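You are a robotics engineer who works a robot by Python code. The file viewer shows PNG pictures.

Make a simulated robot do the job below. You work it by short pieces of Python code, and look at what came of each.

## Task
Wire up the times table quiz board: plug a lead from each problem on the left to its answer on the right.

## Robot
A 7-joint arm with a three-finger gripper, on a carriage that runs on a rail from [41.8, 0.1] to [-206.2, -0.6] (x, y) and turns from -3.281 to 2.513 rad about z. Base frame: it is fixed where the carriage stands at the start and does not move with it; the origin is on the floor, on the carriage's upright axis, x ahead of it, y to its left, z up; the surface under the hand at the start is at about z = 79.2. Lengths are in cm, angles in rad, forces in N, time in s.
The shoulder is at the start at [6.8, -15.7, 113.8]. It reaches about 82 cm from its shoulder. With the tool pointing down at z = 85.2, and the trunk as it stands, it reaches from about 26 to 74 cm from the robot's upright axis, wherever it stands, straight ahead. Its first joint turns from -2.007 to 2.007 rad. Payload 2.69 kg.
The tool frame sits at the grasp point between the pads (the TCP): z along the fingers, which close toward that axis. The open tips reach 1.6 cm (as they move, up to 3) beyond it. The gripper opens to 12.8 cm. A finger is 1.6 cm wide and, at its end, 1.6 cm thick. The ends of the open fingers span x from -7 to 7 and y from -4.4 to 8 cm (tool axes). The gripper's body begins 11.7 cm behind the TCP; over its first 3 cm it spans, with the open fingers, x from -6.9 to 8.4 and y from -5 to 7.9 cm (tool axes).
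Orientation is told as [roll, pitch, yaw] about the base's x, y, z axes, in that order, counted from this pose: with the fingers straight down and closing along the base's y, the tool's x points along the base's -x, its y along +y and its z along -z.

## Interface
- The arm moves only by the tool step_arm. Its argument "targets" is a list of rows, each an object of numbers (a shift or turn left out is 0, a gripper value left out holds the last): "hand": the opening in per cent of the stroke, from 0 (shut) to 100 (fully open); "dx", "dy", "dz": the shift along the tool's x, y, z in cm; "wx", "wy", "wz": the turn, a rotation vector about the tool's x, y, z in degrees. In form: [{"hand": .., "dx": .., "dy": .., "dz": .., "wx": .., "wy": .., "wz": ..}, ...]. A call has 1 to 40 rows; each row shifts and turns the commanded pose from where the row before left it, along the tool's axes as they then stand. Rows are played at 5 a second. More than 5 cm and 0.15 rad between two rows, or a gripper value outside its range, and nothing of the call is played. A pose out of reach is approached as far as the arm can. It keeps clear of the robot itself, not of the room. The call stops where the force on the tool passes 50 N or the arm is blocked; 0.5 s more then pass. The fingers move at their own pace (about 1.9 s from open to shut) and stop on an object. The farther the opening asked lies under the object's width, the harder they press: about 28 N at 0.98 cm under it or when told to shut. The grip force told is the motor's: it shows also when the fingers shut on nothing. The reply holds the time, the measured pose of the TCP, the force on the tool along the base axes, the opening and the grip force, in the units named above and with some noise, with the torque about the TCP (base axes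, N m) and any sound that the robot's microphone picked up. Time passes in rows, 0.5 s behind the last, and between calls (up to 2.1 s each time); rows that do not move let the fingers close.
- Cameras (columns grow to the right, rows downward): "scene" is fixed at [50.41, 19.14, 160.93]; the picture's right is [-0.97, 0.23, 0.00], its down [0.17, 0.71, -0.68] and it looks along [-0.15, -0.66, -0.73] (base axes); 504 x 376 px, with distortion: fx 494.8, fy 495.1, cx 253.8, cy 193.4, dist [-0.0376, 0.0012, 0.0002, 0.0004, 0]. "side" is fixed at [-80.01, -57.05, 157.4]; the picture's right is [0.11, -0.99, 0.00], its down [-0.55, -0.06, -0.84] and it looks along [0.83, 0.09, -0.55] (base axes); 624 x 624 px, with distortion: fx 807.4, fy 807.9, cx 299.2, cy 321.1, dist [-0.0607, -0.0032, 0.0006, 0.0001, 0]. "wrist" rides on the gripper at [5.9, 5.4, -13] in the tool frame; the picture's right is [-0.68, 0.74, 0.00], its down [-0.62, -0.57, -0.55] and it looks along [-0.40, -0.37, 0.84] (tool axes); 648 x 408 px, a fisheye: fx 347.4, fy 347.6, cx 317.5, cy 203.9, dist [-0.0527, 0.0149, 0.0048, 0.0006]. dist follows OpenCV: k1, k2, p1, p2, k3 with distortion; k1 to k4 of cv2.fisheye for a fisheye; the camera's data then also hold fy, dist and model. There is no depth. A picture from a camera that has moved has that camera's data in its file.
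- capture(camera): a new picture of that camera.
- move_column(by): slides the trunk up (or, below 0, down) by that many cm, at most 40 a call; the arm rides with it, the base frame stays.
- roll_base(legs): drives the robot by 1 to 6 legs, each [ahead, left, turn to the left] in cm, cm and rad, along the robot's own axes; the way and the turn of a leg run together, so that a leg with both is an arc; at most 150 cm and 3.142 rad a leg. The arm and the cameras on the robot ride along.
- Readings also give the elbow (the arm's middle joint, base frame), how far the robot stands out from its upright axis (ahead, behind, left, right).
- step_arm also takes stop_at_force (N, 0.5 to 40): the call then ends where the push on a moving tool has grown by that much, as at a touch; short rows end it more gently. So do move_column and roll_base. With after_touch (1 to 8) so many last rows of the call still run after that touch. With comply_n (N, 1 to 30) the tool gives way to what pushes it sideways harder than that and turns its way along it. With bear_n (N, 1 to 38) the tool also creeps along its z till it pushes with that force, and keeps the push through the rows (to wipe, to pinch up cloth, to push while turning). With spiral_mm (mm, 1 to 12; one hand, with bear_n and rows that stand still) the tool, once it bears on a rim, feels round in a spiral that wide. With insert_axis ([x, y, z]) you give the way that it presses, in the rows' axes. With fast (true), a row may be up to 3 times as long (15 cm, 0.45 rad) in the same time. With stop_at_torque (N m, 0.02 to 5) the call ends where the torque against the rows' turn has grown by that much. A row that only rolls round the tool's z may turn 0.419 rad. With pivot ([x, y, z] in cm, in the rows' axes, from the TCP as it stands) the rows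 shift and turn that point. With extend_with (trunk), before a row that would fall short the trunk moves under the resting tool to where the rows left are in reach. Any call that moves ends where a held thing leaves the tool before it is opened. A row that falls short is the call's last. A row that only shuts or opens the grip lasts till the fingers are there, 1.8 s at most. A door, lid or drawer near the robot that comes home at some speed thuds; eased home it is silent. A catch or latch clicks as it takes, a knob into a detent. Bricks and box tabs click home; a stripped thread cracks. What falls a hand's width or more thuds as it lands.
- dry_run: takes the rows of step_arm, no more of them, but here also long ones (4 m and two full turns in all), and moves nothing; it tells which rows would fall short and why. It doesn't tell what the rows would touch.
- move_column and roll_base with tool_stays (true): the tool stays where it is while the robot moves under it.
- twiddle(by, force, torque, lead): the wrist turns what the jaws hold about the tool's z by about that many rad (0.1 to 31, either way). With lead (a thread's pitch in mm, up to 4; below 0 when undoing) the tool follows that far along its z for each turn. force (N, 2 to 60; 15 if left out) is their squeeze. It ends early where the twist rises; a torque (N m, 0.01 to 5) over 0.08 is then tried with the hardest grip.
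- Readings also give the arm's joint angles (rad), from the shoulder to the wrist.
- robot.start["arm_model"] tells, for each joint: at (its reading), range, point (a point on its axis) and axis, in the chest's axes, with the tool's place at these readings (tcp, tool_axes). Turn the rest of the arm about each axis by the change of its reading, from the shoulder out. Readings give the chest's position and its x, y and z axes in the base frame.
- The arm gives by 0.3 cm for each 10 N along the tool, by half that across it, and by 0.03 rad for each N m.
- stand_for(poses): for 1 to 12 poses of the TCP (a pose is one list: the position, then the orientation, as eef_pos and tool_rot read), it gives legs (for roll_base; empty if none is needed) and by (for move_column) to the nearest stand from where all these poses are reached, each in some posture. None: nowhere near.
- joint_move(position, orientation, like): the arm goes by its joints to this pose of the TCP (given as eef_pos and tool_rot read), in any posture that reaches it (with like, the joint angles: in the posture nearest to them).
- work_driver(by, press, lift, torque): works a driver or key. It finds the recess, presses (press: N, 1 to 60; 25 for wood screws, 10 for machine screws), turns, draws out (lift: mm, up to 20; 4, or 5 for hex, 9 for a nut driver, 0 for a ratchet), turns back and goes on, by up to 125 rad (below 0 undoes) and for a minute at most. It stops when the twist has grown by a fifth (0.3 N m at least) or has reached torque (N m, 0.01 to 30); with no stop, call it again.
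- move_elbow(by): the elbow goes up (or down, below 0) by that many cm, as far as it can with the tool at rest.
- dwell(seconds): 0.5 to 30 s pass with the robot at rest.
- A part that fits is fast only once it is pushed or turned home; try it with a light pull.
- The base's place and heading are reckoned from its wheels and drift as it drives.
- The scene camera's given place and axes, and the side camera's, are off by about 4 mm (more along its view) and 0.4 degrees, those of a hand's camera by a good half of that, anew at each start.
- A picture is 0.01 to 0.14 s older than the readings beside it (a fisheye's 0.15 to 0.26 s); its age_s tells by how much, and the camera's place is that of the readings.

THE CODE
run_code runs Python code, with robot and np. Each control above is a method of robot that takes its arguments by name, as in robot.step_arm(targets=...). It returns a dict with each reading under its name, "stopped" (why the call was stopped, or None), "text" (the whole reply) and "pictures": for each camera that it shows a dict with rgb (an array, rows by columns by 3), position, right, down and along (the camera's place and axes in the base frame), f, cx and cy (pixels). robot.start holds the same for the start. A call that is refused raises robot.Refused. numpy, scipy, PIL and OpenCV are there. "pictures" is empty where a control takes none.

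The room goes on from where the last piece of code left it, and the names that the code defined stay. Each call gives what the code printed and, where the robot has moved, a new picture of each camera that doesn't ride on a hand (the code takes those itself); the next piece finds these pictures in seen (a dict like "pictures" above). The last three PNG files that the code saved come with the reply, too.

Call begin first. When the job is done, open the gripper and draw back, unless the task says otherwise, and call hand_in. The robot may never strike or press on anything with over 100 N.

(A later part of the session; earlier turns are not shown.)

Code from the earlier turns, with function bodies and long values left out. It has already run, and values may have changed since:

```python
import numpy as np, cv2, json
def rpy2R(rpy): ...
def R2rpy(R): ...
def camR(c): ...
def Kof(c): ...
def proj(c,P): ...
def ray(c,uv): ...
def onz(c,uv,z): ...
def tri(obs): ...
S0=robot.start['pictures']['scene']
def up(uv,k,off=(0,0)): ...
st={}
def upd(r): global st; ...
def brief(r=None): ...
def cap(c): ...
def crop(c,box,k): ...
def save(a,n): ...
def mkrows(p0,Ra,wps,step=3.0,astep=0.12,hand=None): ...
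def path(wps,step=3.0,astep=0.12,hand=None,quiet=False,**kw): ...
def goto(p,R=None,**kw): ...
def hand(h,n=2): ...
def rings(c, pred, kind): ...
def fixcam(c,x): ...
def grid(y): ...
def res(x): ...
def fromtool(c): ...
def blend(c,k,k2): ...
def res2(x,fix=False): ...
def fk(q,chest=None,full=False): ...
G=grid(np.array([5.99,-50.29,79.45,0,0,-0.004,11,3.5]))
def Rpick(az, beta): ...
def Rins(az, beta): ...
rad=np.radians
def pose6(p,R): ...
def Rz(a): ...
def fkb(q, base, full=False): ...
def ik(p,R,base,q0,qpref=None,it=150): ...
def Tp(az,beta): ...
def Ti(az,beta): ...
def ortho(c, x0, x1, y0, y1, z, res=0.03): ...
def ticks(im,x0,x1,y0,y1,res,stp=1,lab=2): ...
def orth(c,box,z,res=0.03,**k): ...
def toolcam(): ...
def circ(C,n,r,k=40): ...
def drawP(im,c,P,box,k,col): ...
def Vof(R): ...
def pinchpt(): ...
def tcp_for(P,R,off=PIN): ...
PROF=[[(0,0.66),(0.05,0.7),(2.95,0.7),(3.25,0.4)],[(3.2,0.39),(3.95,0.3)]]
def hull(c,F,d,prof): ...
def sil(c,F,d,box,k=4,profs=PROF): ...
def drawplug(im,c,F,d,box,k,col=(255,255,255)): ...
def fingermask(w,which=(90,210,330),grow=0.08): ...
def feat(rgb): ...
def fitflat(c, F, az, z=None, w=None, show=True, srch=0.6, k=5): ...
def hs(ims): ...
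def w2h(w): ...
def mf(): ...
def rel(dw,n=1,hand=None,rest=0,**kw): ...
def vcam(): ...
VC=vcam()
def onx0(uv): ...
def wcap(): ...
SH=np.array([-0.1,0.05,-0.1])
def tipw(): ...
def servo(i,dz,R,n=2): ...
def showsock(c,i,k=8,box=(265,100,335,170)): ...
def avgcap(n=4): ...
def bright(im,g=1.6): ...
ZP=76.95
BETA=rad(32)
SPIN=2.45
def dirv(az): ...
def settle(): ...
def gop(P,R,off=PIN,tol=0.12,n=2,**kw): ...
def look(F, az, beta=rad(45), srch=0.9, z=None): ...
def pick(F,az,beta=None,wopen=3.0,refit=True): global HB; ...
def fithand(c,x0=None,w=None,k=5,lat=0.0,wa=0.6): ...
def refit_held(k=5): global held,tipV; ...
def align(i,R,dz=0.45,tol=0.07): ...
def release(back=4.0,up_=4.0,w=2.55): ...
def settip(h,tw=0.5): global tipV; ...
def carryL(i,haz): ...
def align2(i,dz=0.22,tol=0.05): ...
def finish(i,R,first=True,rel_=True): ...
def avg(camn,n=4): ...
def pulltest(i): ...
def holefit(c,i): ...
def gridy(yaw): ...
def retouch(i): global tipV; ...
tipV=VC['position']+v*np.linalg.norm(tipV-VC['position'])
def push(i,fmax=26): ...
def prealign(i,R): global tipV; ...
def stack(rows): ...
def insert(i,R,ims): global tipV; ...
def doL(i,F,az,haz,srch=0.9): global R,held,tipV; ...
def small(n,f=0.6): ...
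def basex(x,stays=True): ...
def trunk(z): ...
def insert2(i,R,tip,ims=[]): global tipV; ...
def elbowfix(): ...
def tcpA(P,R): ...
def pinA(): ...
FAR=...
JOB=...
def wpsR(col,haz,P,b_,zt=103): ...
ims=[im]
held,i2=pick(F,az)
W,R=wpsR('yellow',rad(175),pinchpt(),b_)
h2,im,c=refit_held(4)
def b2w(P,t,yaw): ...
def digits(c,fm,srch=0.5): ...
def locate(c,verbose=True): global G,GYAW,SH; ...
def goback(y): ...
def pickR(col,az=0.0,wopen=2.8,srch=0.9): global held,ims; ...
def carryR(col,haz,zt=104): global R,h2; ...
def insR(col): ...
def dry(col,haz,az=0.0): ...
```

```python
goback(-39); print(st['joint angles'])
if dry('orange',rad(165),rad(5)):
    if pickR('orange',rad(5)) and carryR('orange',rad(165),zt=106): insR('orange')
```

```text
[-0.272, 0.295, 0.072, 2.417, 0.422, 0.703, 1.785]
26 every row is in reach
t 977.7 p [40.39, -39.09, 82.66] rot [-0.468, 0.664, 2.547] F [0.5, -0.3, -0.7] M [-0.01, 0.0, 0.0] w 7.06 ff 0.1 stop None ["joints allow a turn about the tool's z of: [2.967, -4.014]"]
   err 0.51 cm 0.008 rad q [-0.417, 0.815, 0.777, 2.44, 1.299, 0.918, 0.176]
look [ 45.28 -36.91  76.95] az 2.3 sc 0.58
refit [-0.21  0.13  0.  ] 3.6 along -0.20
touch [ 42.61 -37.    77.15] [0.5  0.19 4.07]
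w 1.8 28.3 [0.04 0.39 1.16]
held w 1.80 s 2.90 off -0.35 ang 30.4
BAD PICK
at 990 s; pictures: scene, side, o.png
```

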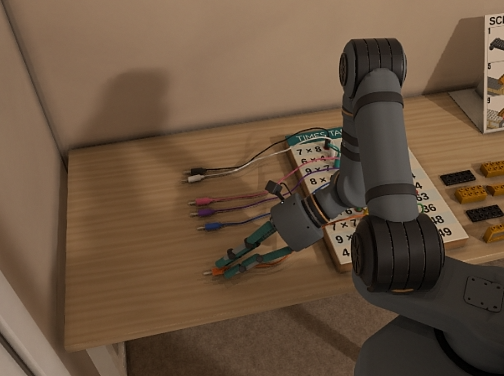

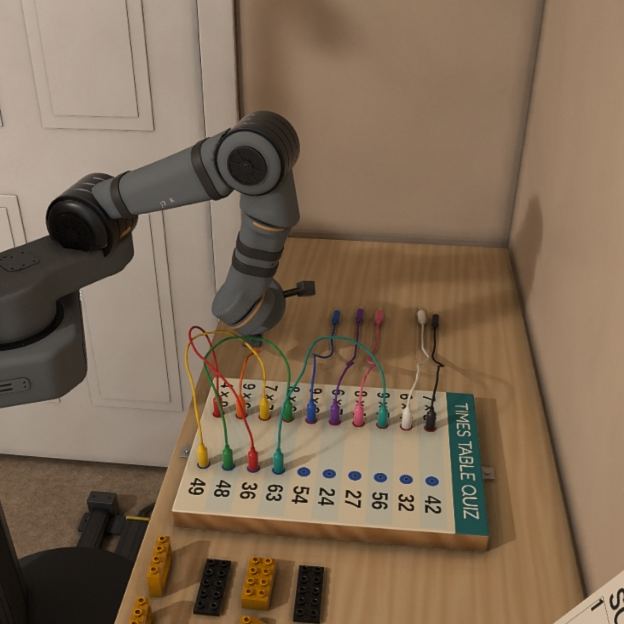

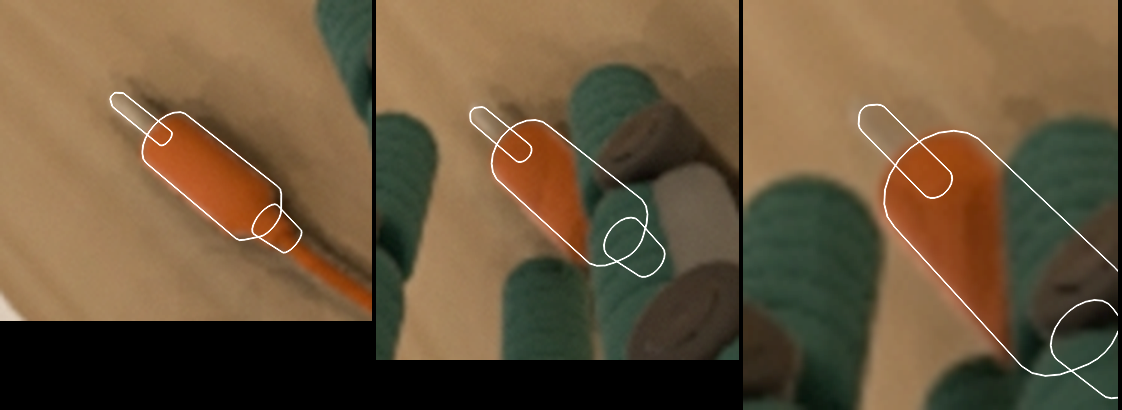

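```python
def regrip(ds):
    global held,ims
    z=Vof(st['R'])[:,2]; d=np.r_[z[:2],0]; d/=np.linalg.norm(d)
    rel((0,0,77.35-pinchpt()[2]),n=4,rest=2); hand(w2h(2.6),3); rel((0,0,0.2),rest=1); rel(d*ds,rest=2); hand(w2h(2.35),3)
    for i in range(10):
        rel((0,0,-0.1),rest=3)
        if mf()[2]>3.0: break
    print('touch',pinchpt(),mf()); hand(0,4); rel((0,0,1.5),n=3,rest=1)
    held,im,c=refit_held(); ims=[bright(im,1.4)]
    return 1.65<st['gripper_width']<1.9 and 2.15<held[2][0]<2.75
if regrip(0.35):
    if carryR('orange',rad(165),zt=106): insR('orange')
else: save(hs(ims),'o.png')
```

```text
touch [ 42.94 -36.88  77.18] [ 0.9  -0.3   6.68]
held w 1.76 s 2.47 off -0.37 ang 34.3 tip [0.   1.24 5.89]
t 1036.0 p [-4.51, -48.45, 87.98] rot [0.306, -0.499, -0.857] F [-0.1, 0.3, 0.0] M [-0.01, -0.02, 0.02] w 1.76 ff 27.9 stop None ["joints allow a turn about the tool's z of: [5.411, -0.698]"]
   err 0.47 cm 0.011 rad q [0.833, 0.284, 0.517, 2.047, 0.333, 1.129, -2.306]
held w 1.76 s 2.40 off -0.28 ang 33.3 tip [0.   1.21 5.82]
rings [15] digits 4 shift [-0.1  -0.11 -0.1 ] yaw -0.0036 rms 0.08
[0.833, 0.284, 0.515, 2.049, 0.333, 1.129, -2.302]
rings [10, 15] digits 4 shift [-0.12  0.01 -0.22] yaw -0.0040 rms 0.14
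hole [ 0.03 -0.02] 24
aligned 2 [-0.01  0.05  0.49]
entry [-0.02 -0.1  -0.08]
-0.13:-0 0.08:0 0.19:0 0.38:1 0.39:1 0.58:4 0.88:3 1.02:2 1.14:5 1.17:8 1.28:9 1.67:10 1.61:12 1.63:17 1.60:20 | end [ 0.02  0.03 -1.6 ] [-0.03 -0.05 19.9 ] w 1.76
pull [ 2.16 -1.1  -2.8 ] depth 1.62
OK
at 1060 s; pictures: scene, side, w.png, o1.png
```

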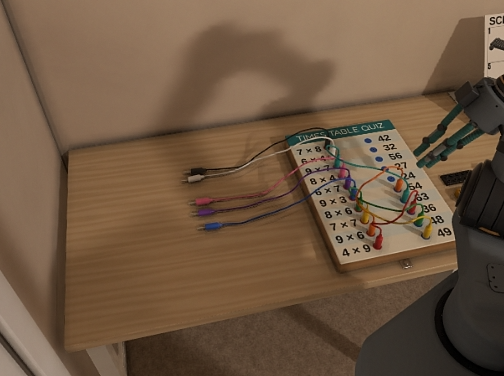

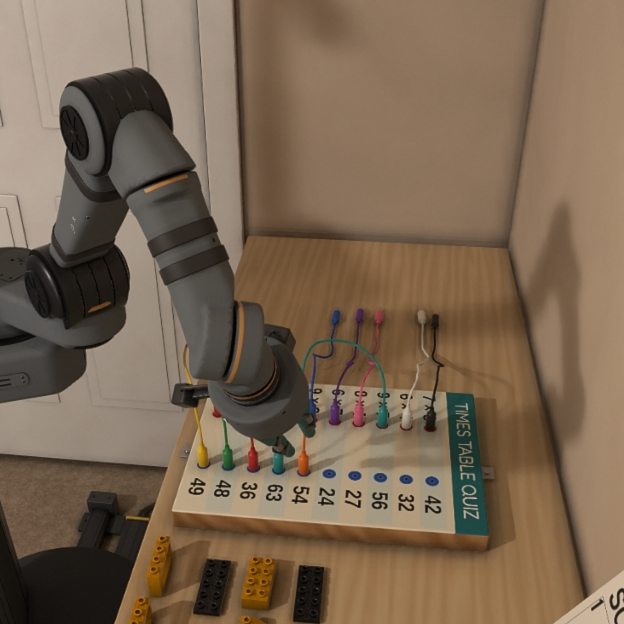

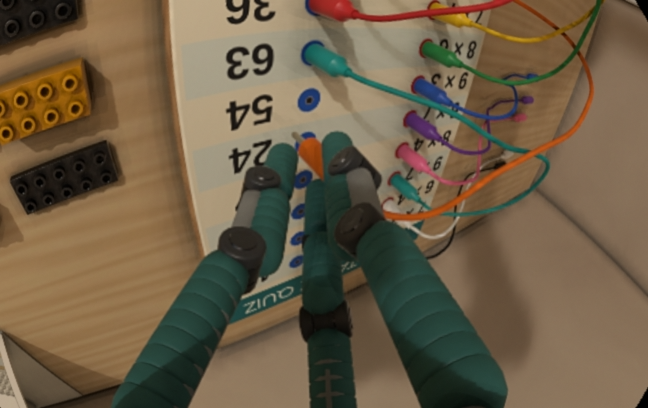

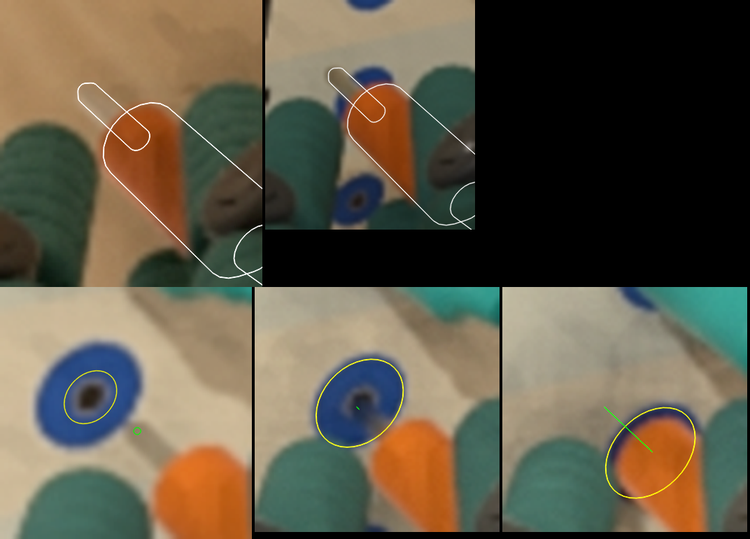

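```python
goback(-62); upd(robot.move_elbow(by=8)); print(st['joint angles'])
F,az,im,c=look((46.2,-65.3),0,srch=0.6); print(st['joint angles'])
Fk,azk,sc,im2=fitflat(c,(46.3,-67.7,ZP),0,k=3,srch=0.9); print(Fk,np.degrees(azk),sc)
save(hs([bright(im,1.4),bright(im2,1.4),bright(orth(c,(34,52,-74,-54),76.8,0.04),1.4)]),'o.png')
```

```text
[0.017, 0.086, 0.705, 1.349, 0.07, 1.204, 1.843]
look [ 46.36 -65.42  76.95] az 3.8 sc 0.24
[0.126, 0.103, 1.129, 1.208, 0.712, 1.127, 1.264]
[ 45.29 -68.1   76.95] -5.34129584866919 0.18664679685205374
at 1070 s; pictures: scene, side, o.png
```

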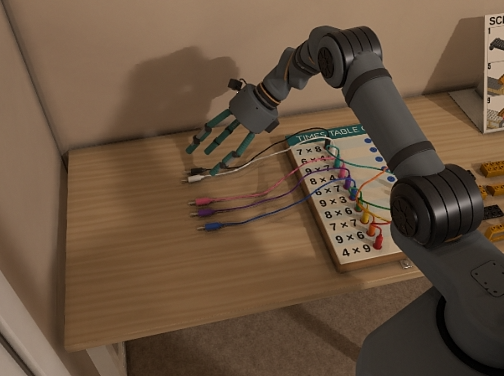

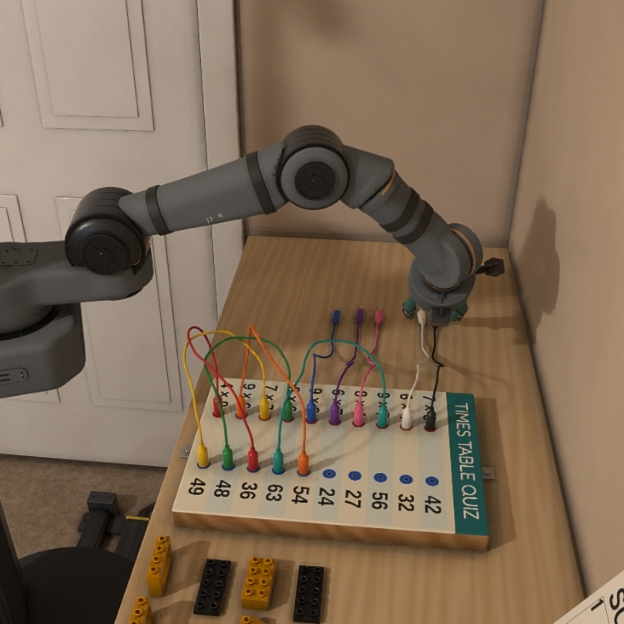

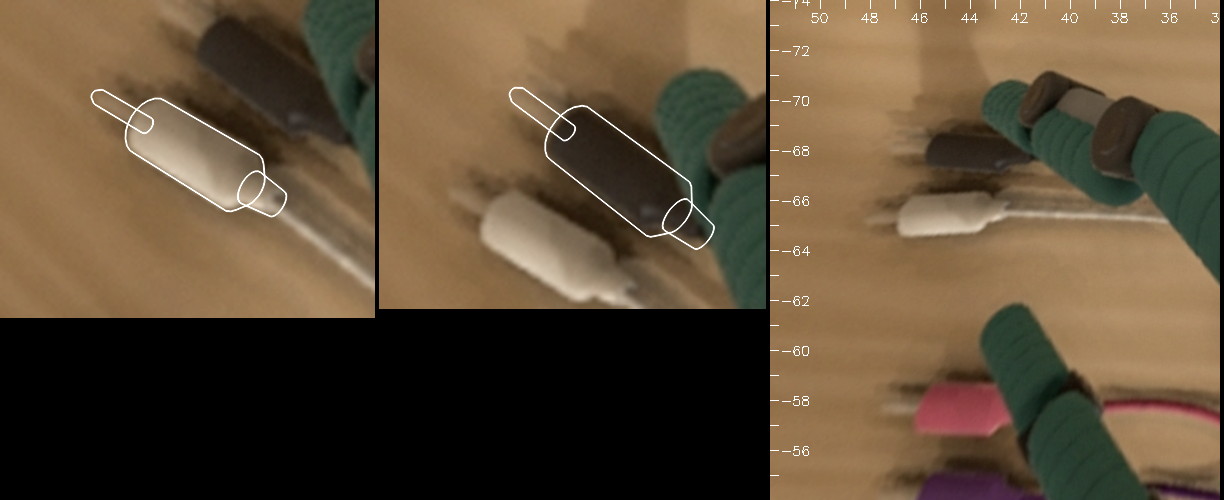

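```python
R=Tp(0,rad(40)); hand(w2h(3.0),3)
gop(np.array([40.8,-64.65,80.0]),R); gop(np.array([40.8,-64.65,77.55]),R,step=0.6,stop_at_force=5); print(pinchpt(),st['wrist_force'])
for P in ([41.3,-65.6,77.5],[42.2,-66.2,77.5],[43.0,-66.5,77.5]):
    goto(tcp_for(np.array(P),R),R,step=0.4,quiet=True,stop_at_force=5); print(pinchpt(),st['wrist_force'])
    if st['stopped']: break
rel((0,0.4,3),n=3)
F,az,im,c=look((46.3,-65.6),0,srch=0.9)
save(hs([bright(im,1.4),bright(orth(c,(34,52,-74,-54),76.8,0.04),1.4)]),'o.png')
```

```text
[ 40.95 -64.75  77.37] [0.2, 0.3, -0.1]
[ 41.11 -65.44  77.68] [-0.3, 0.4, 0.5]
[ 42.28 -66.24  77.63] [0.1, -0.2, -0.1]
[ 42.87 -66.62  77.33] [-0.2, 0.7, 1.9]
look [ 46.6  -65.22  76.95] az 7.9 sc 0.23
at 1080 s; pictures: scene, side, o.png
```

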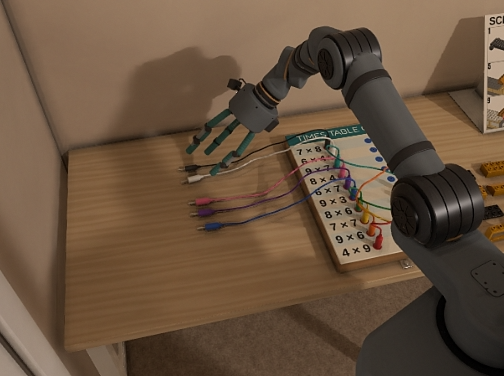

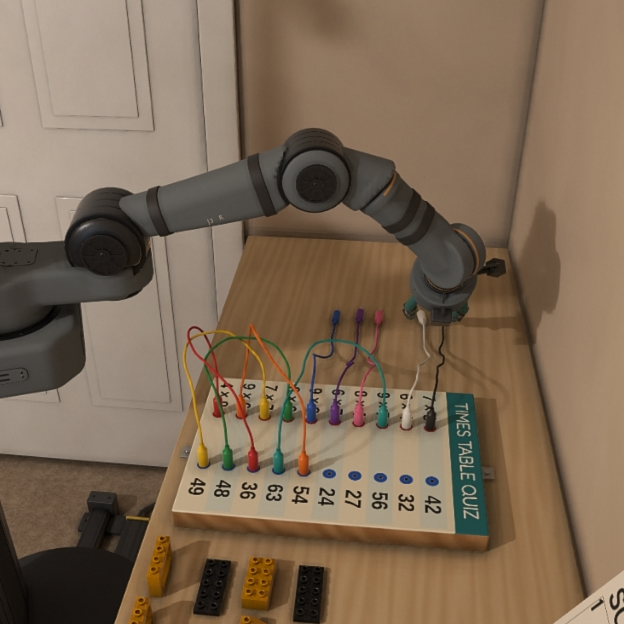

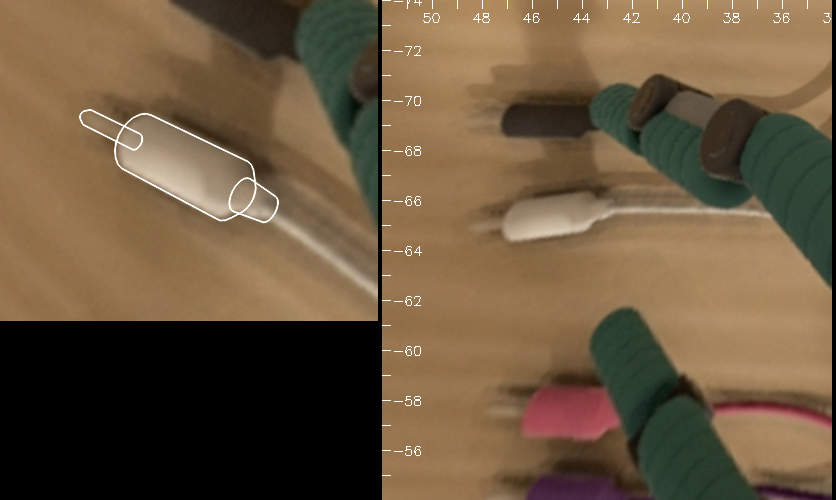

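```python
FAR['black']=(46.8,-69.2)
ims=[bright(im,1.4)]; held,i2=pick(F,az-rad(1),wopen=2.7); ims+=[bright(i,1.4) for i in i2]; print(st['joint angles'])
save(hs(ims),'o.png')
```

```text
refit [-0.29 -0.18  0.  ] 0.3 along -0.31
touch [ 43.9  -65.79  77.11] [-0.51 -0.3   3.39]
w 1.74 27.5 [-0.61 -0.21  1.92]
held w 1.74 s 2.44 off -0.13 ang 32.7
[0.199, 0.047, 1.403, 0.922, 0.749, 1.403, 1.035]
at 1093 s; pictures: scene, side, o.png
```

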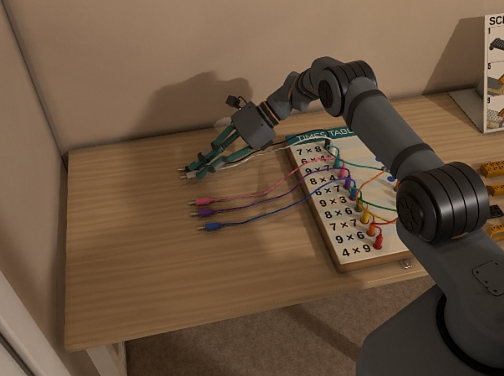

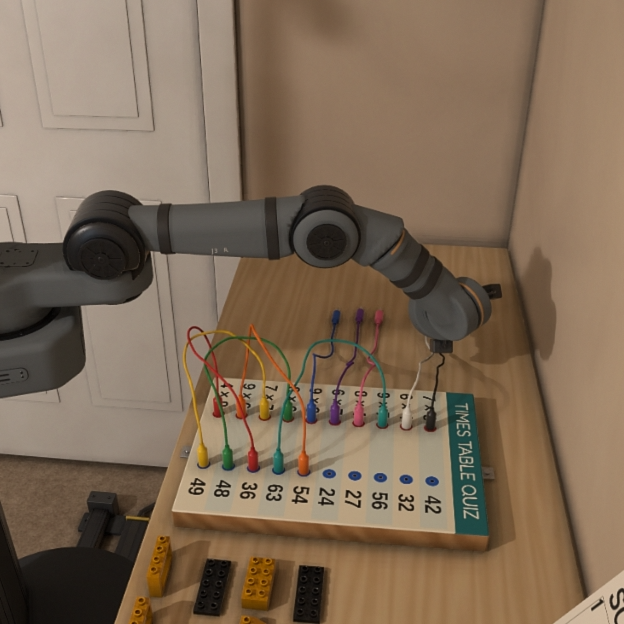

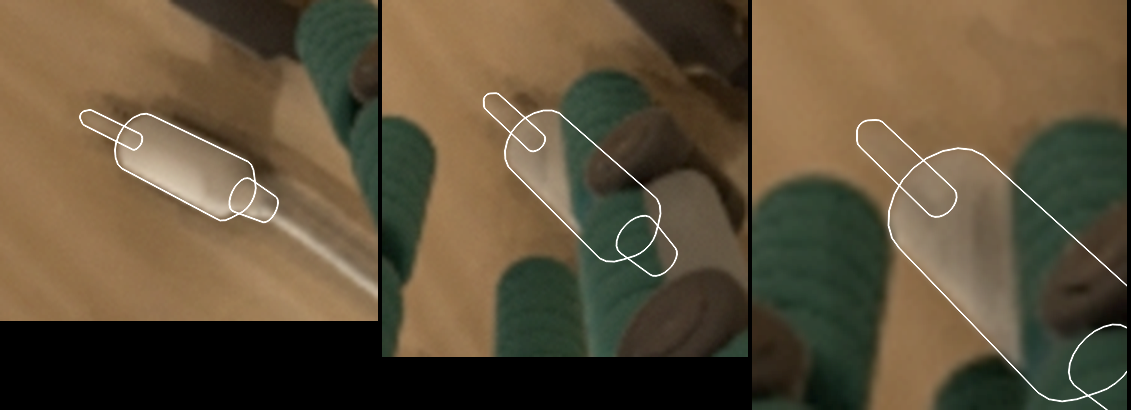

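```python
okc=carryR('white',rad(165))
c=avgcap(3); box=(270,108,345,190); im2=crop(c,box,5); drawplug(im2,VC,held[0],held[1],box,5); save(hs([ims[-1],im2,crop(c,box,5)]),'o.png'); print(okc)
```

```text
t 1113.4 p [8.28, -55.84, 105.73] rot [0.045, -0.073, -1.57] F [0.4, 0.2, 1.0] M [0.03, -0.03, -0.03] w 1.74 ff 28.0 stop None ["joints allow a turn about the tool's z of: [3.665, -2.618]"]
   err 0.42 cm 0.004 rad q [0.632, -0.284, 0.213, 1.553, -0.41, 1.55, -0.426]
held w 1.74 s 2.54 off -0.28 ang 33.2 tip [0.   1.28 5.94]
rings [14] digits 4 shift [ 0.06  0.12 -0.05] yaw -0.0025 rms 0.13
[1.248, -0.389, 0.618, 1.936, 0.49, 1.023, -2.114]
True
at 1125 s; pictures: scene, side, w.png, o.png
```

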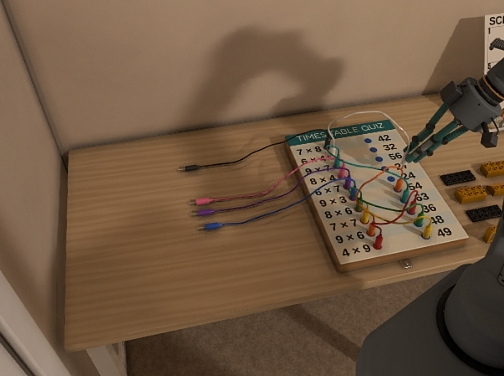

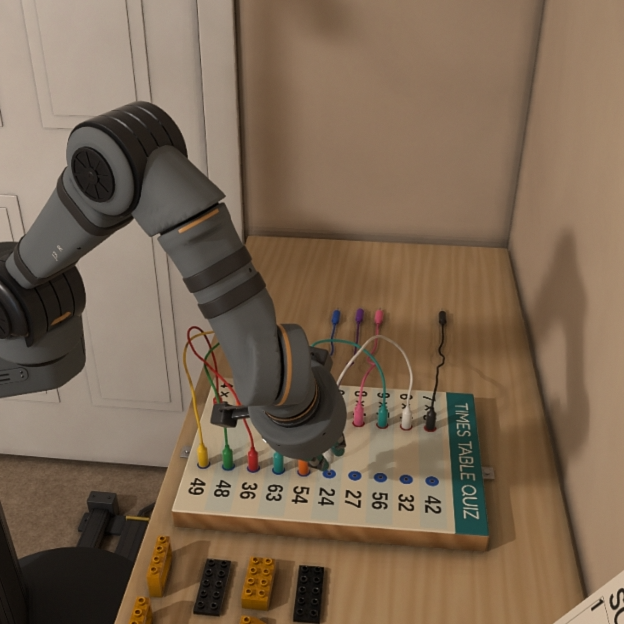

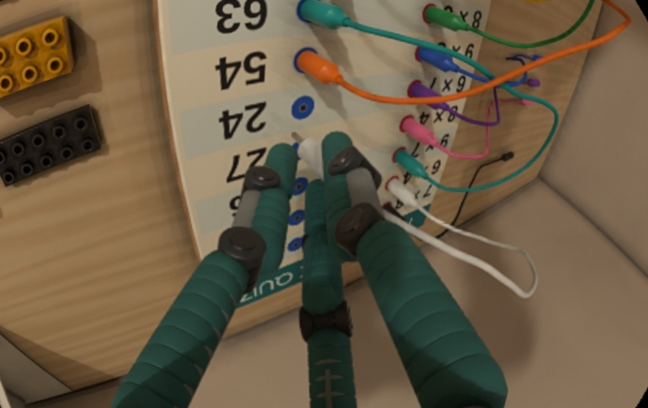

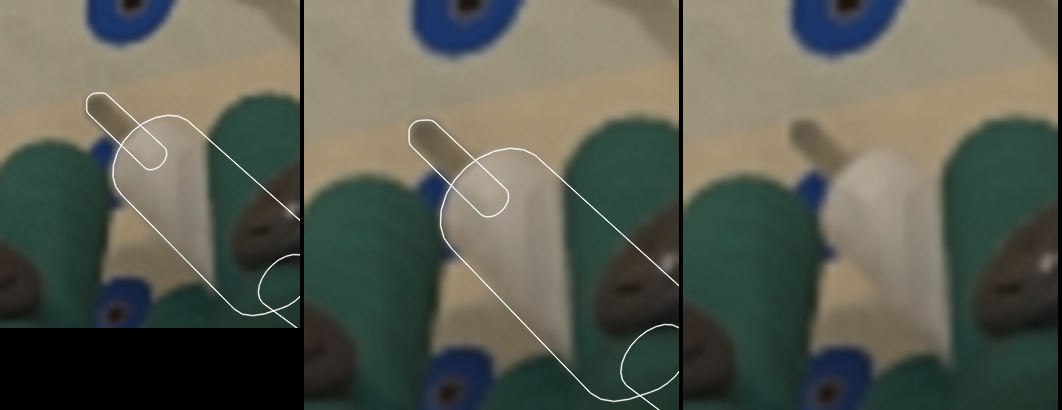

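```python
ims=[]
if insR('white'):
    import os; os.rename('o1.png','o0.png')
    goback(-49); upd(robot.move_elbow(by=5))
    if dry('blue',rad(165)):
        if pickR('blue',0,wopen=2.9) and carryR('blue',rad(165),zt=106): insR('blue')
```

```text
rings [14] digits 5 shift [-0.14 -0.14 -0.07] yaw -0.0049 rms 0.10
hole [ 0.01 -0.02] 26
aligned 1 [-0.01 -0.02  0.4 ]
entry [ 0.02  0.07 -0.12]
-0.25:-0 0.05:-1 0.12:0 0.30:0 0.40:0 0.53:3 0.79:2 1.11:3 1.21:6 1.25:8 1.33:10 1.54:8 1.70:11 1.67:15 1.63:18 1.62:20 | end [-0.02  0.09 -1.62] [-0.4  -0.07 20.05] w 1.74
pull [ 0.34  0.62 -3.07] depth 1.67
OK
26 every row is in reach
look [ 45.   -49.86  76.95] az -2.6 sc 0.76
refit [-0.39 -0.09  0.  ] 0.9 along -0.39
touch [ 42.35 -49.81  77.2 ] [0.45 0.4  5.65]
w 1.74 24.8 [0.13 0.1  3.1 ]
held w 1.74 s 2.38 off -0.22 ang 33.4
held w 1.74 s 2.42 off -0.33 ang 36.7 tip [0.   1.39 5.73]
rings [13] digits 4 shift [-0.17 -0.07 -0.17] yaw -0.0009 rms 0.08
[1.244, -0.426, 0.709, 1.745, 0.428, 1.093, -2.026]
rings [13] digits 6 shift [-0.09  0.11 -0.05] yaw -0.0002 rms 0.15
hole [-0.   -0.01] 24
aligned 5 [-0.03  0.02  0.46]
entry [-0.06  0.03 -0.21]
-0.33:-0 -0.10:-0 -0.04:-0 0.21:0 0.31:1 0.39:2 0.51:2 0.78:2 0.89:2 1.11:5 1.22:7 1.30:10 1.59:8 1.70:9 1.69:12 1.69:17 1.70:19 1.71:24 | end [-0.01 -0.02 -1.71] [ 0.03  0.31 24.32] w 1.74
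pull [ 1.15 -0.77 -2.49] depth 1.70
OK
at 1234 s; pictures: scene, side, o0.png, w.png, o1.png
```

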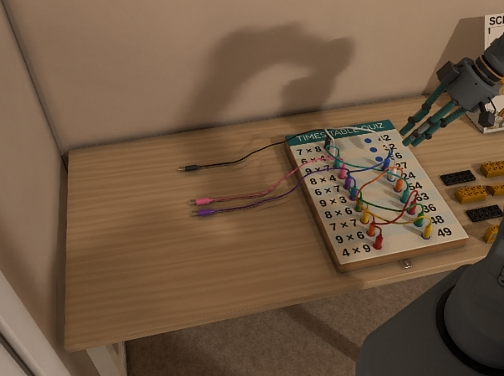

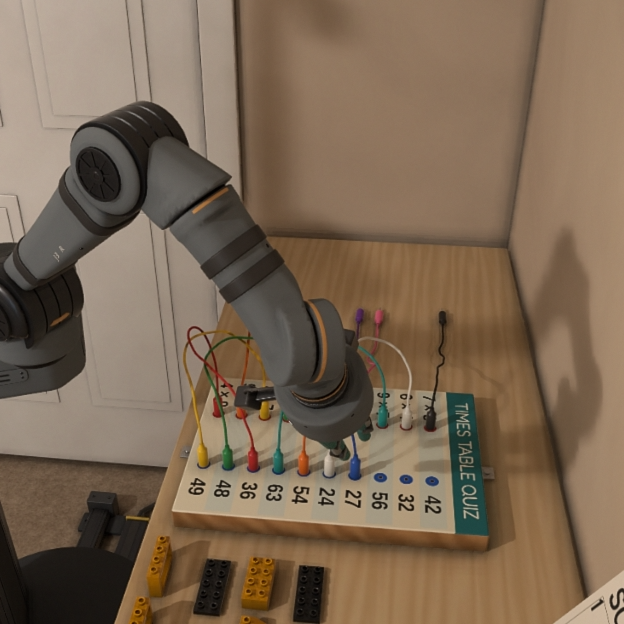

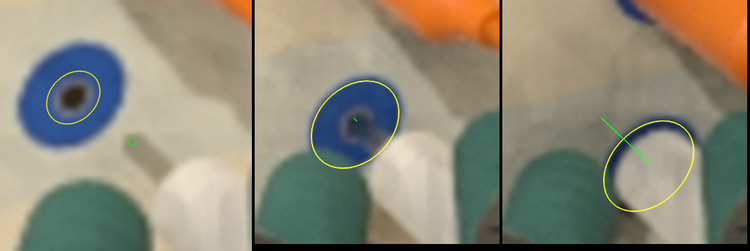

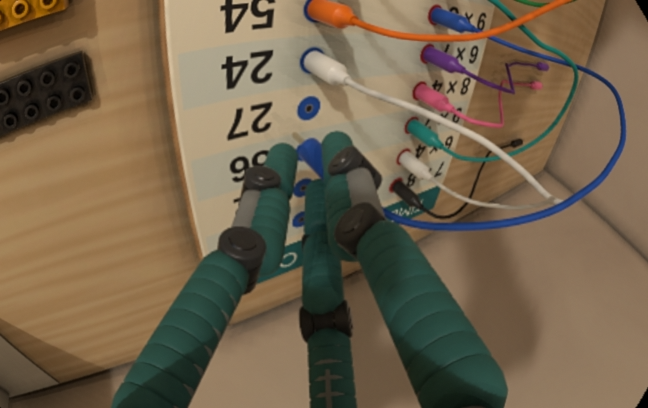

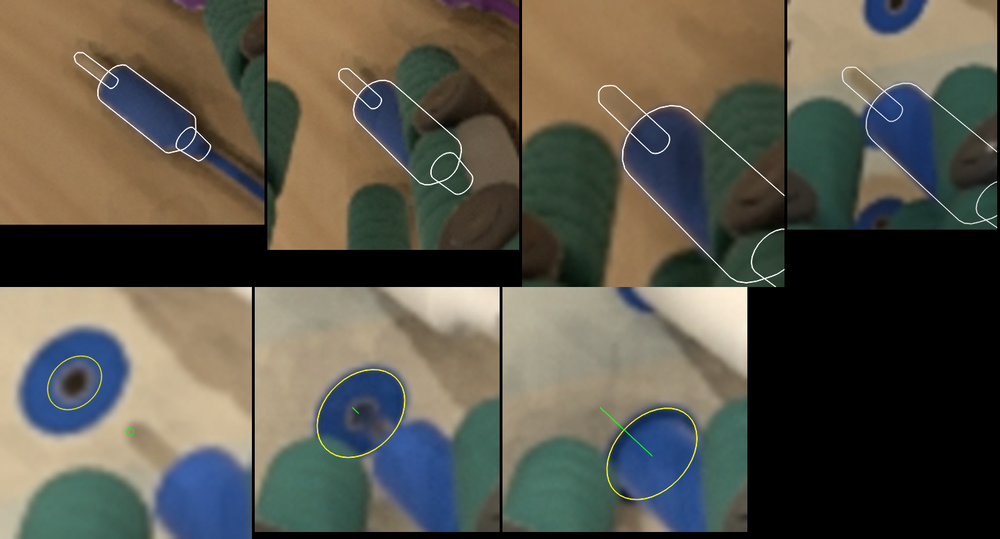

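```python
print('card foot',onz(S0,[(483,132),(452,92)],76.3)); print('card top candidates',[onz(S0,[(485,15)],z)[0] for z in (90,94,98,102)])
goback(-63); upd(robot.move_elbow(by=8)); print(st['joint angles'])
def wpsR(col,haz,P,b_,zt=103):
    iL,iR=JOB[col]; A=G[iL]+SH; S=G[iR]+SH; R=Ti(haz,b_); ym=float(np.clip(A[1]+4,-59,-39))
    W=[((41,max(P[1],-67),86),Tp(0,rad(60))),((32,max(0.5*(P[1]+ym),-62),96),Ti(rad(15),0)),((21,ym,zt),Ti(rad(65),0)),((9,0.7*ym+0.3*min(S[1],-39),zt),Ti(rad(120),rad(5))),((-2,min(S[1]+1,-36),96),Ti(haz-rad(10),rad(27)))]
    return [(tcp_for(p_,R_),R_) for p_,R_ in W]+[(tcp_for(S+[-2.5,0,3.0],R,tipV),R)],R
if dry('black',rad(160)):
    if pickR('black',0,wopen=2.9) and carryR('black',rad(160),zt=104): insR('black')
```

```text
card foot [[-31.91 -65.42  76.3 ]
 [-32.68 -83.66  76.3 ]]
card top candidates [array([ -48.61, -100.56,   90.  ]), array([-43.03, -93.81,  94.  ]), array([-37.44, -87.06,  98.  ]), array([-31.86, -80.31, 102.  ])]
[0.209, -0.162, 0.756, 1.244, 0.045, 1.243, 1.909]
24 every row is in reach
look [ 46.76 -69.37  76.95] az -1.2 sc 0.19
refit [-0.25  0.09  0.  ] 1.6 along -0.25
touch [ 44.31 -69.18  77.13] [-0.92  2.16  5.08]
w 1.77 27.5 [-0.6   0.45  2.33]
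held w 1.77 s 2.45 off -0.27 ang 31.6
held w 1.77 s 2.32 off -0.30 ang 34.4 tip [0.   1.21 5.71]
rings [12] digits 4 shift [ 0.   -0.02 -0.19] yaw -0.0020 rms 0.08
[1.251, -0.469, 0.747, 1.632, 0.429, 1.089, -1.878]
rings [12] digits 5 shift [-0.09 -0.   -0.17] yaw -0.0019 rms 0.07
hole [ 0.01 -0.02] 23
aligned 1 [-0.03  0.04  0.53]
entry [-0.06 -0.06 -0.07]
-0.37:-0 -0.20:-0 -0.00:-0 0.07:3 0.13:4 0.46:1 0.61:3 0.95:2 1.14:4 1.22:5 1.25:6 1.35:11 1.60:8 1.76:8 1.77:11 1.76:16 1.78:20 | end [ 0.02 -0.1  -1.78] [ 0.49  0.6  20.17] w 1.77
pull [ 1.81 -0.14 -5.64] depth 1.77
OK
at 1312 s; pictures: scene, side, w.png, o1.png
```

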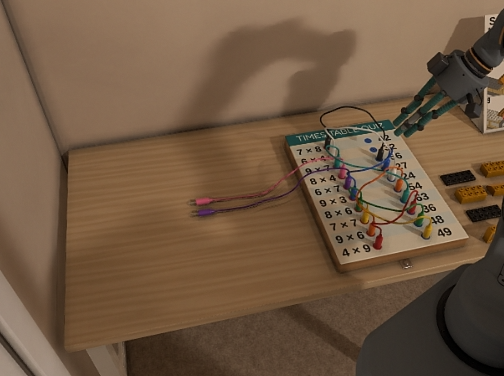

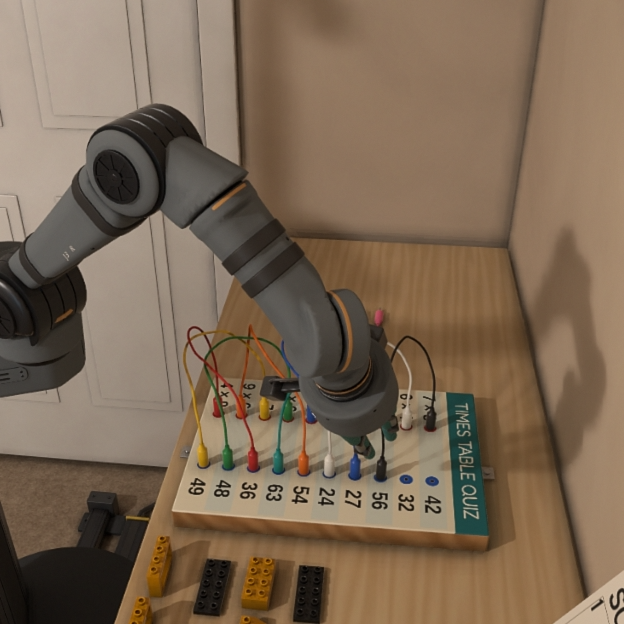

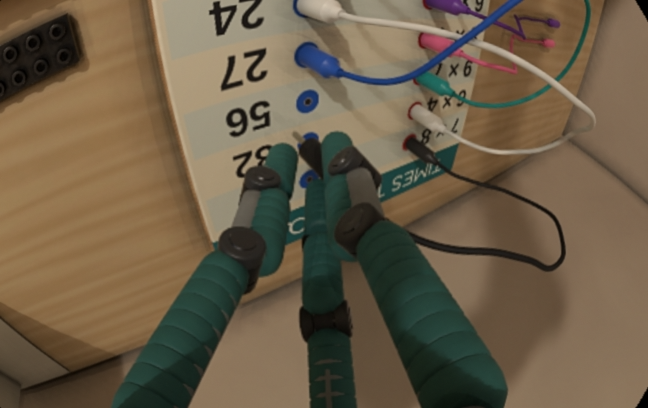

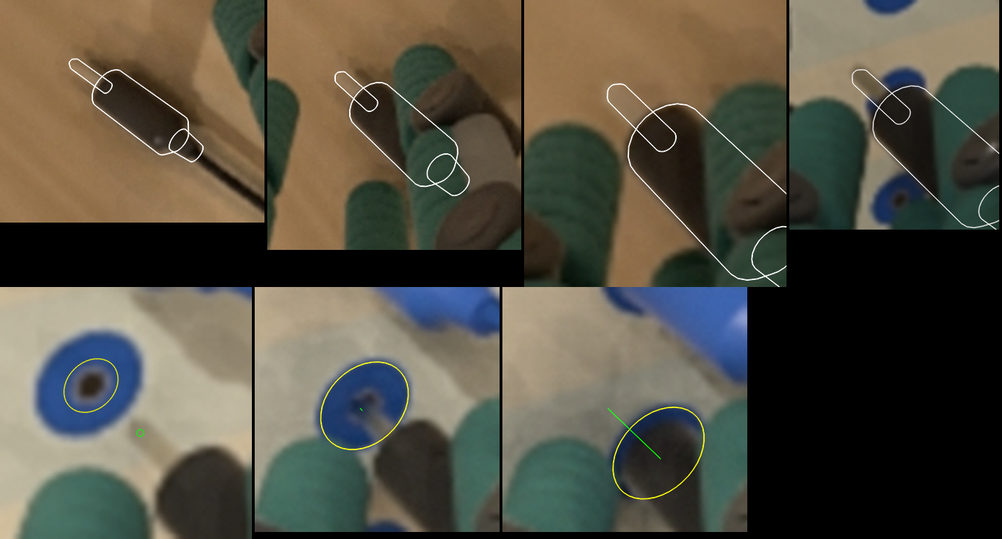

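```python
def goback(y):
    p=st['p']; ym=min(y,-40)
    path([(np.array([p[0]-1,float(np.clip(p[1]+2,-60,-36)),102.]),Ti(rad(145),rad(15))),(np.array([10,float(np.clip(0.5*(p[1]+ym),-57,-39)),106.]),Ti(rad(100),0)),(np.array([27,ym,104.]),Ti(rad(30),0)),(np.array([37,y,93.]),Tp(0,rad(70)))],quiet=True,hand=30)
goback(-57); upd(robot.move_elbow(by=6)); print(st['joint angles'])
if dry('pink',rad(160)):
    if pickR('pink',0,wopen=2.8) and carryR('pink',rad(160),zt=106): insR('pink')
```

```text
[0.208, -0.211, 0.55, 1.648, 0.175, 0.991, 1.943]
25 every row is in reach
look [ 45.71 -57.79  76.95] az -3.0 sc 0.60
refit [-0.1   0.08  0.  ] -0.3 along -0.11
touch [ 43.29 -57.57  77.12] [-0.36  0.5   4.48]
w 1.74 28.2 [ 0.11 -0.4   3.07]
held w 1.74 s 2.30 off -0.23 ang 34.0
held w 1.74 s 2.38 off -0.18 ang 31.3 tip [0.   1.15 5.82]
rings [11] digits 4 shift [-0.06  0.12 -0.08] yaw -0.0015 rms 0.13
[1.192, -0.412, 0.838, 1.447, 0.368, 1.187, -1.841]
rings [11] digits 6 shift [-0.09  0.02  0.02] yaw -0.0011 rms 0.17
hole [-0.   -0.02] 21
aligned 1 [0.01 0.04 0.52]
entry [ 0.05 -0.02 -0.34]
-0.35:-1 -0.17:-0 -0.13:0 0.02:0 0.34:-1 0.37:1 0.55:3 0.72:3 1.07:2 1.19:5 1.25:7 1.36:10 1.54:10 1.75:9 1.78:11 1.79:11 1.79:17 1.80:20 | end [ 0.09 -0.06 -1.8 ] [-0.08  0.61 19.59] w 1.74
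pull [ 1.24 -3.42 -3.35] depth 1.82
OK
at 1392 s; pictures: scene, side, w.png, o1.png
```

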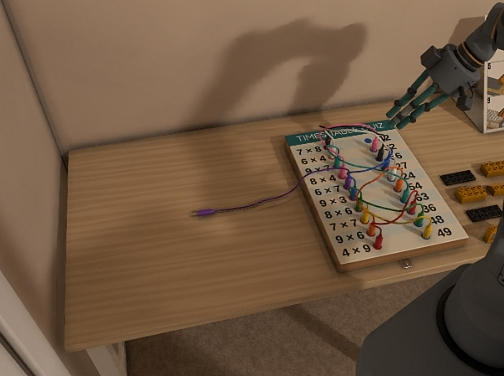

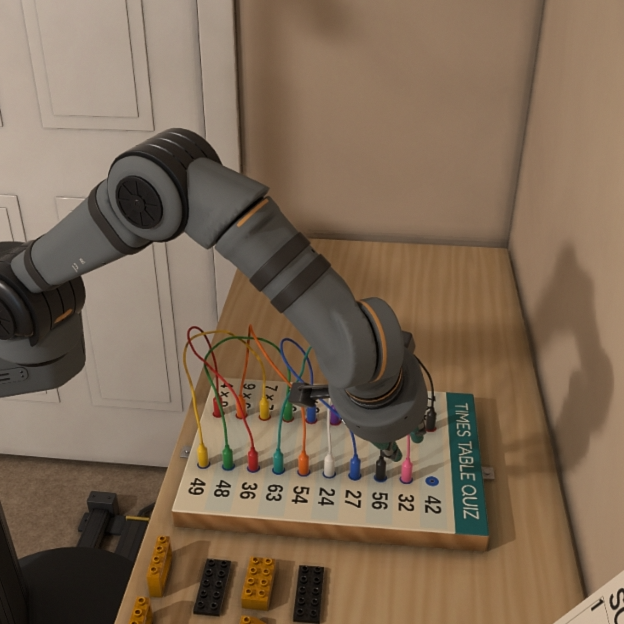

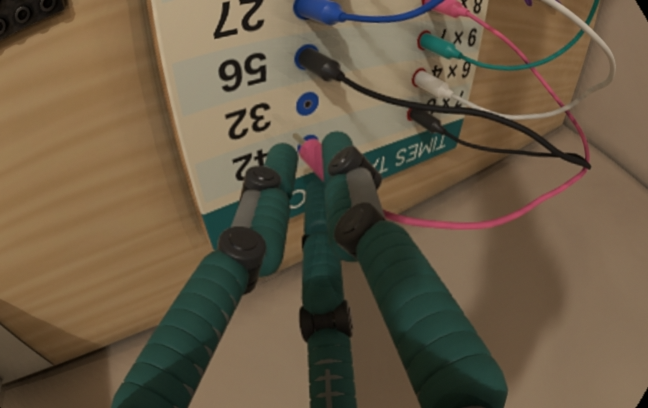

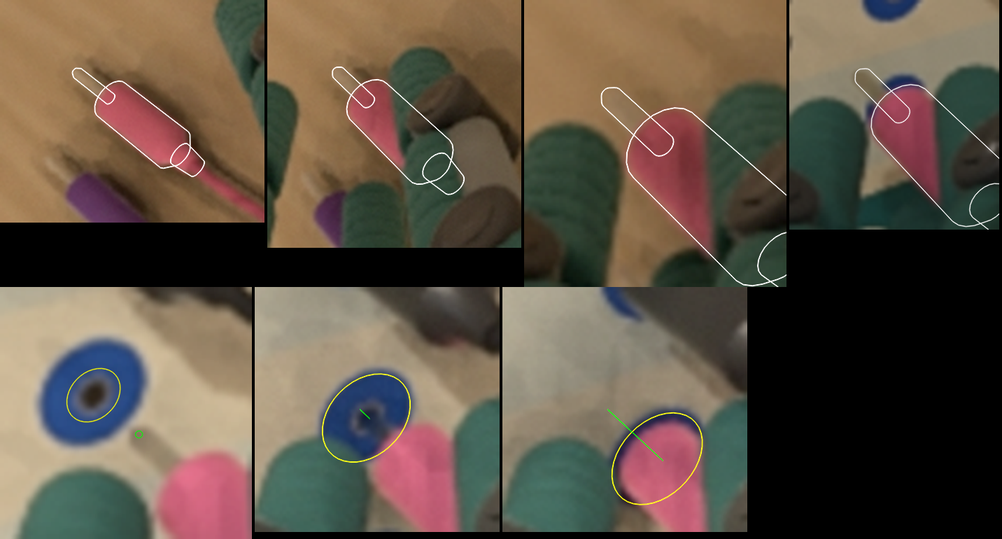

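```python
goback(-54); upd(robot.move_elbow(by=6)); print(st['joint angles'])
if dry('purple',rad(158)):
    if pickR('purple',0,wopen=3.0) and carryR('purple',rad(158),zt=106): insR('purple')
```

```text
t 1397.7 p [36.65, -54.23, 92.94] rot [-0.183, 0.303, 2.592] F [-0.4, 0.6, 0.2] M [-0.03, -0.02, -0.03] w 3.85 ff 0.1 stop None ["joints allow a turn about the tool's z of: [1.222, -5.236]"]
   err 0.42 cm 0.004 rad q [0.215, -0.246, 0.473, 1.787, 0.218, 0.922, 1.953]
[0.216, -0.246, 0.471, 1.791, 0.22, 0.92, 1.95]
25 every row is in reach
look [ 45.82 -54.21  76.95] az -3.0 sc 0.75
refit [-0.08 -0.16  0.  ] 0.9 along -0.07
touch [ 43.13 -53.93  77.07] [-1.42  1.28  5.09]
w 1.87 27.6 [-0.52  0.37  1.32]
held w 1.87 s 2.47 off -0.24 ang 34.4
held w 1.87 s 2.54 off -0.23 ang 33.8 tip [0.   1.35 5.89]
rings [10] digits 4 shift [-0.07  0.04 -0.16] yaw -0.0003 rms 0.09
[1.196, -0.445, 0.915, 1.285, 0.351, 1.229, -1.751]
rings [10] digits 8 shift [-0.1   0.11 -0.07] yaw -0.0031 rms 0.16
hole [ 0.01 -0.01] 23
aligned 4 [0.   0.03 0.46]
entry [ 0.11 -0.04 -0.09]
-0.22:-0 -0.13:-0 0.09:0 0.19:-0 0.32:-0 0.43:1 0.64:3 0.83:2 1.05:3 1.16:4 1.29:8 1.38:10 1.70:8 1.77:10 1.79:14 1.76:14 1.78:18 1.80:21 | end [ 0.1  -0.12 -1.8 ] [ 1.14 -0.92 21.3 ] w 1.87
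pull [ 1.1  -0.3  -4.35] depth 1.80
OK
at 1477 s; pictures: scene, side, w.png, o1.png
```

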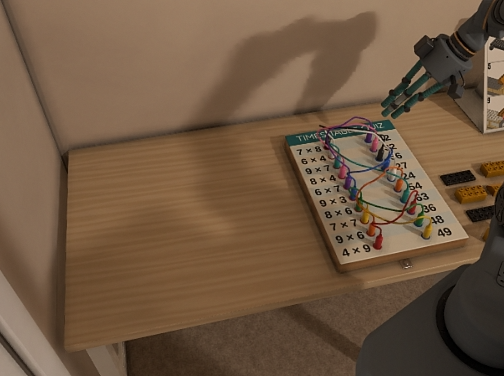

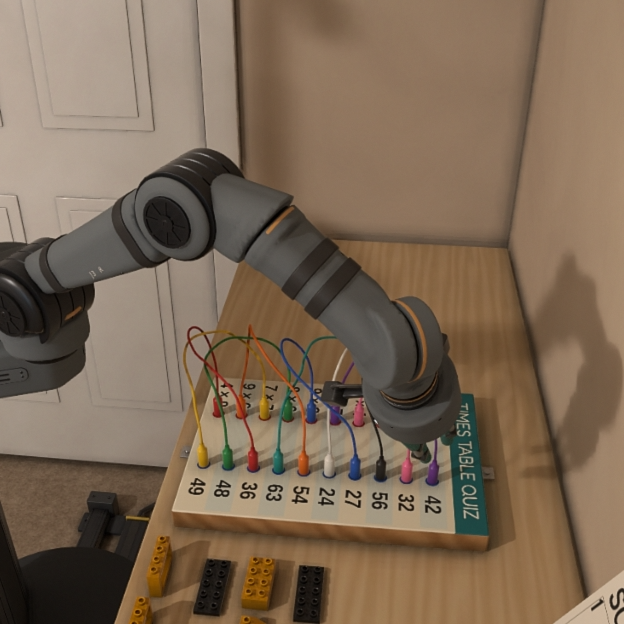

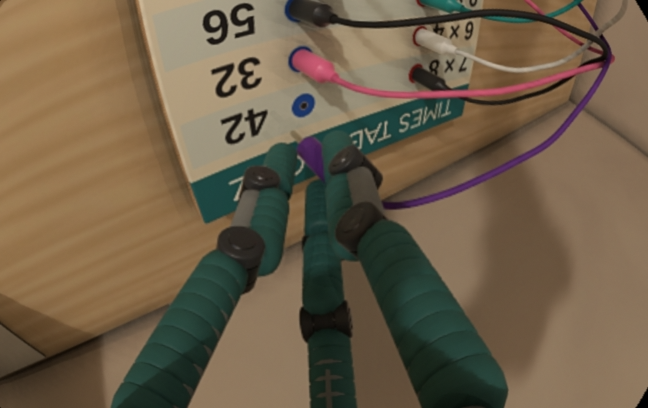

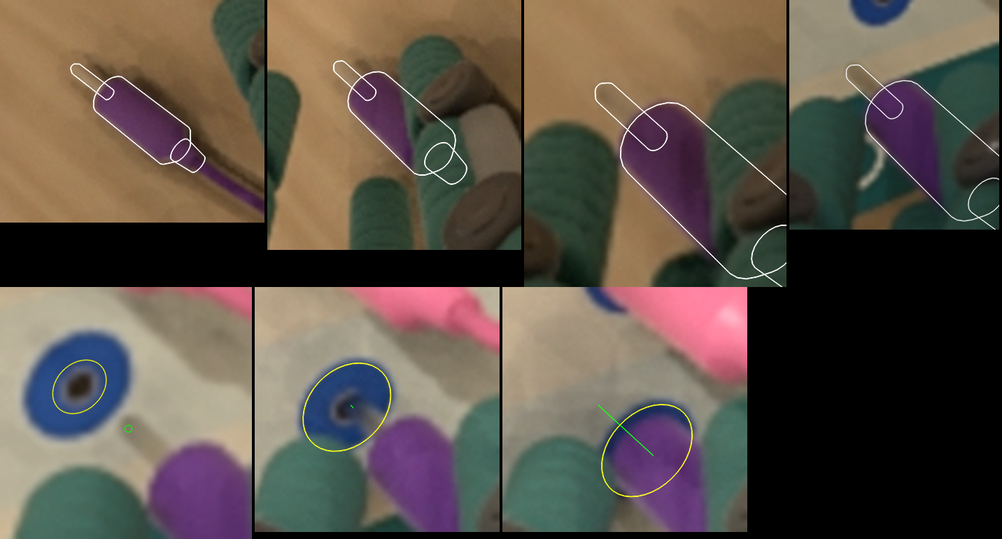

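```python
path([(np.array([-4,-59,103.]),Ti(rad(150),rad(15))),(np.array([12,-52,107.]),Ti(rad(160),0)),(np.array([30,-48,104.]),Ti(np.pi,0))],quiet=True,hand=30)
basex(26); upd(robot.move_elbow(by=5))
ims=[]
for y in (-57,-44):
    goto((29,y,87),Tp(np.pi,rad(50)),quiet=True,hand=100); settle(); c=avgcap(3); locate(c); box=(100,0,480,300); im=bright(crop(c,box,2.2),1.2)
    for i in range(10):
        S=G[i]+SH
        for pr in PROF:
            h=(hull(c,S,np.array([0,0,-1.]),pr)+0.5-np.array(box[:2]))*2.2-0.5; cv2.polylines(im,[np.round(h*8).astype(np.int32)],True,(255,255,255),1,cv2.LINE_AA,3)
    ims.append(im)
save(hs(ims),'w.png')
goto((42,-46,102),Ti(np.pi,0),quiet=True); upd(robot.dwell(seconds=3)); brief()
d_=avg('side'); save(bright(crop(d_,(165,310,500,550),4.5),1.15),'d.png')
```

```text
t 1481.3 p [29.73, -47.99, 103.68] rot [-0.003, 0.002, -0.525] F [-0.3, -1.0, -0.6] M [0.0, -0.03, -0.01] w 3.81 ff 0.0 stop None ["joints allow a turn about the tool's z of: [4.014, -2.094]"]
   err 0.42 cm 0.004 rad q [0.49, -0.792, 0.281, 1.536, -0.471, 1.581, -0.824]
base [25.26, 0.17, -1.18] q [0.876, -0.796, 0.115, 1.763, -0.438, 1.499, -1.173]
rings [] digits 13 shift [ 0.09  0.32 -0.02] yaw -0.0063 rms 0.12
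rings [] digits 12 shift [ 0.06  0.2  -0.14] yaw -0.0045 rms 0.07
t 1492.9 p [41.6, -46.17, 101.98] rot [-0.003, -0.003, -0.525] F [-0.3, -0.4, -0.8] M [0.02, -0.03, 0.02] w 12.82 ff 0.2 stop None ["joints allow a turn about the tool's z of: [4.363, -2.094]"]
   err 0.44 cm 0.004 rad q [0.325, -0.421, 0.061, 1.911, -0.393, 1.377, -0.949]
t 1495.9 p [41.61, -46.15, 101.98] rot [-0.005, -0.001, -0.529] F [0.1, 0.8, 0.5] M [-0.01, -0.01, -0.03] w 12.82 ff 0.1 stop None ['mean force: [-0.13, 0.0, 0.02]']
at 1496 s; pictures: scene, side, w.png, d.png
```

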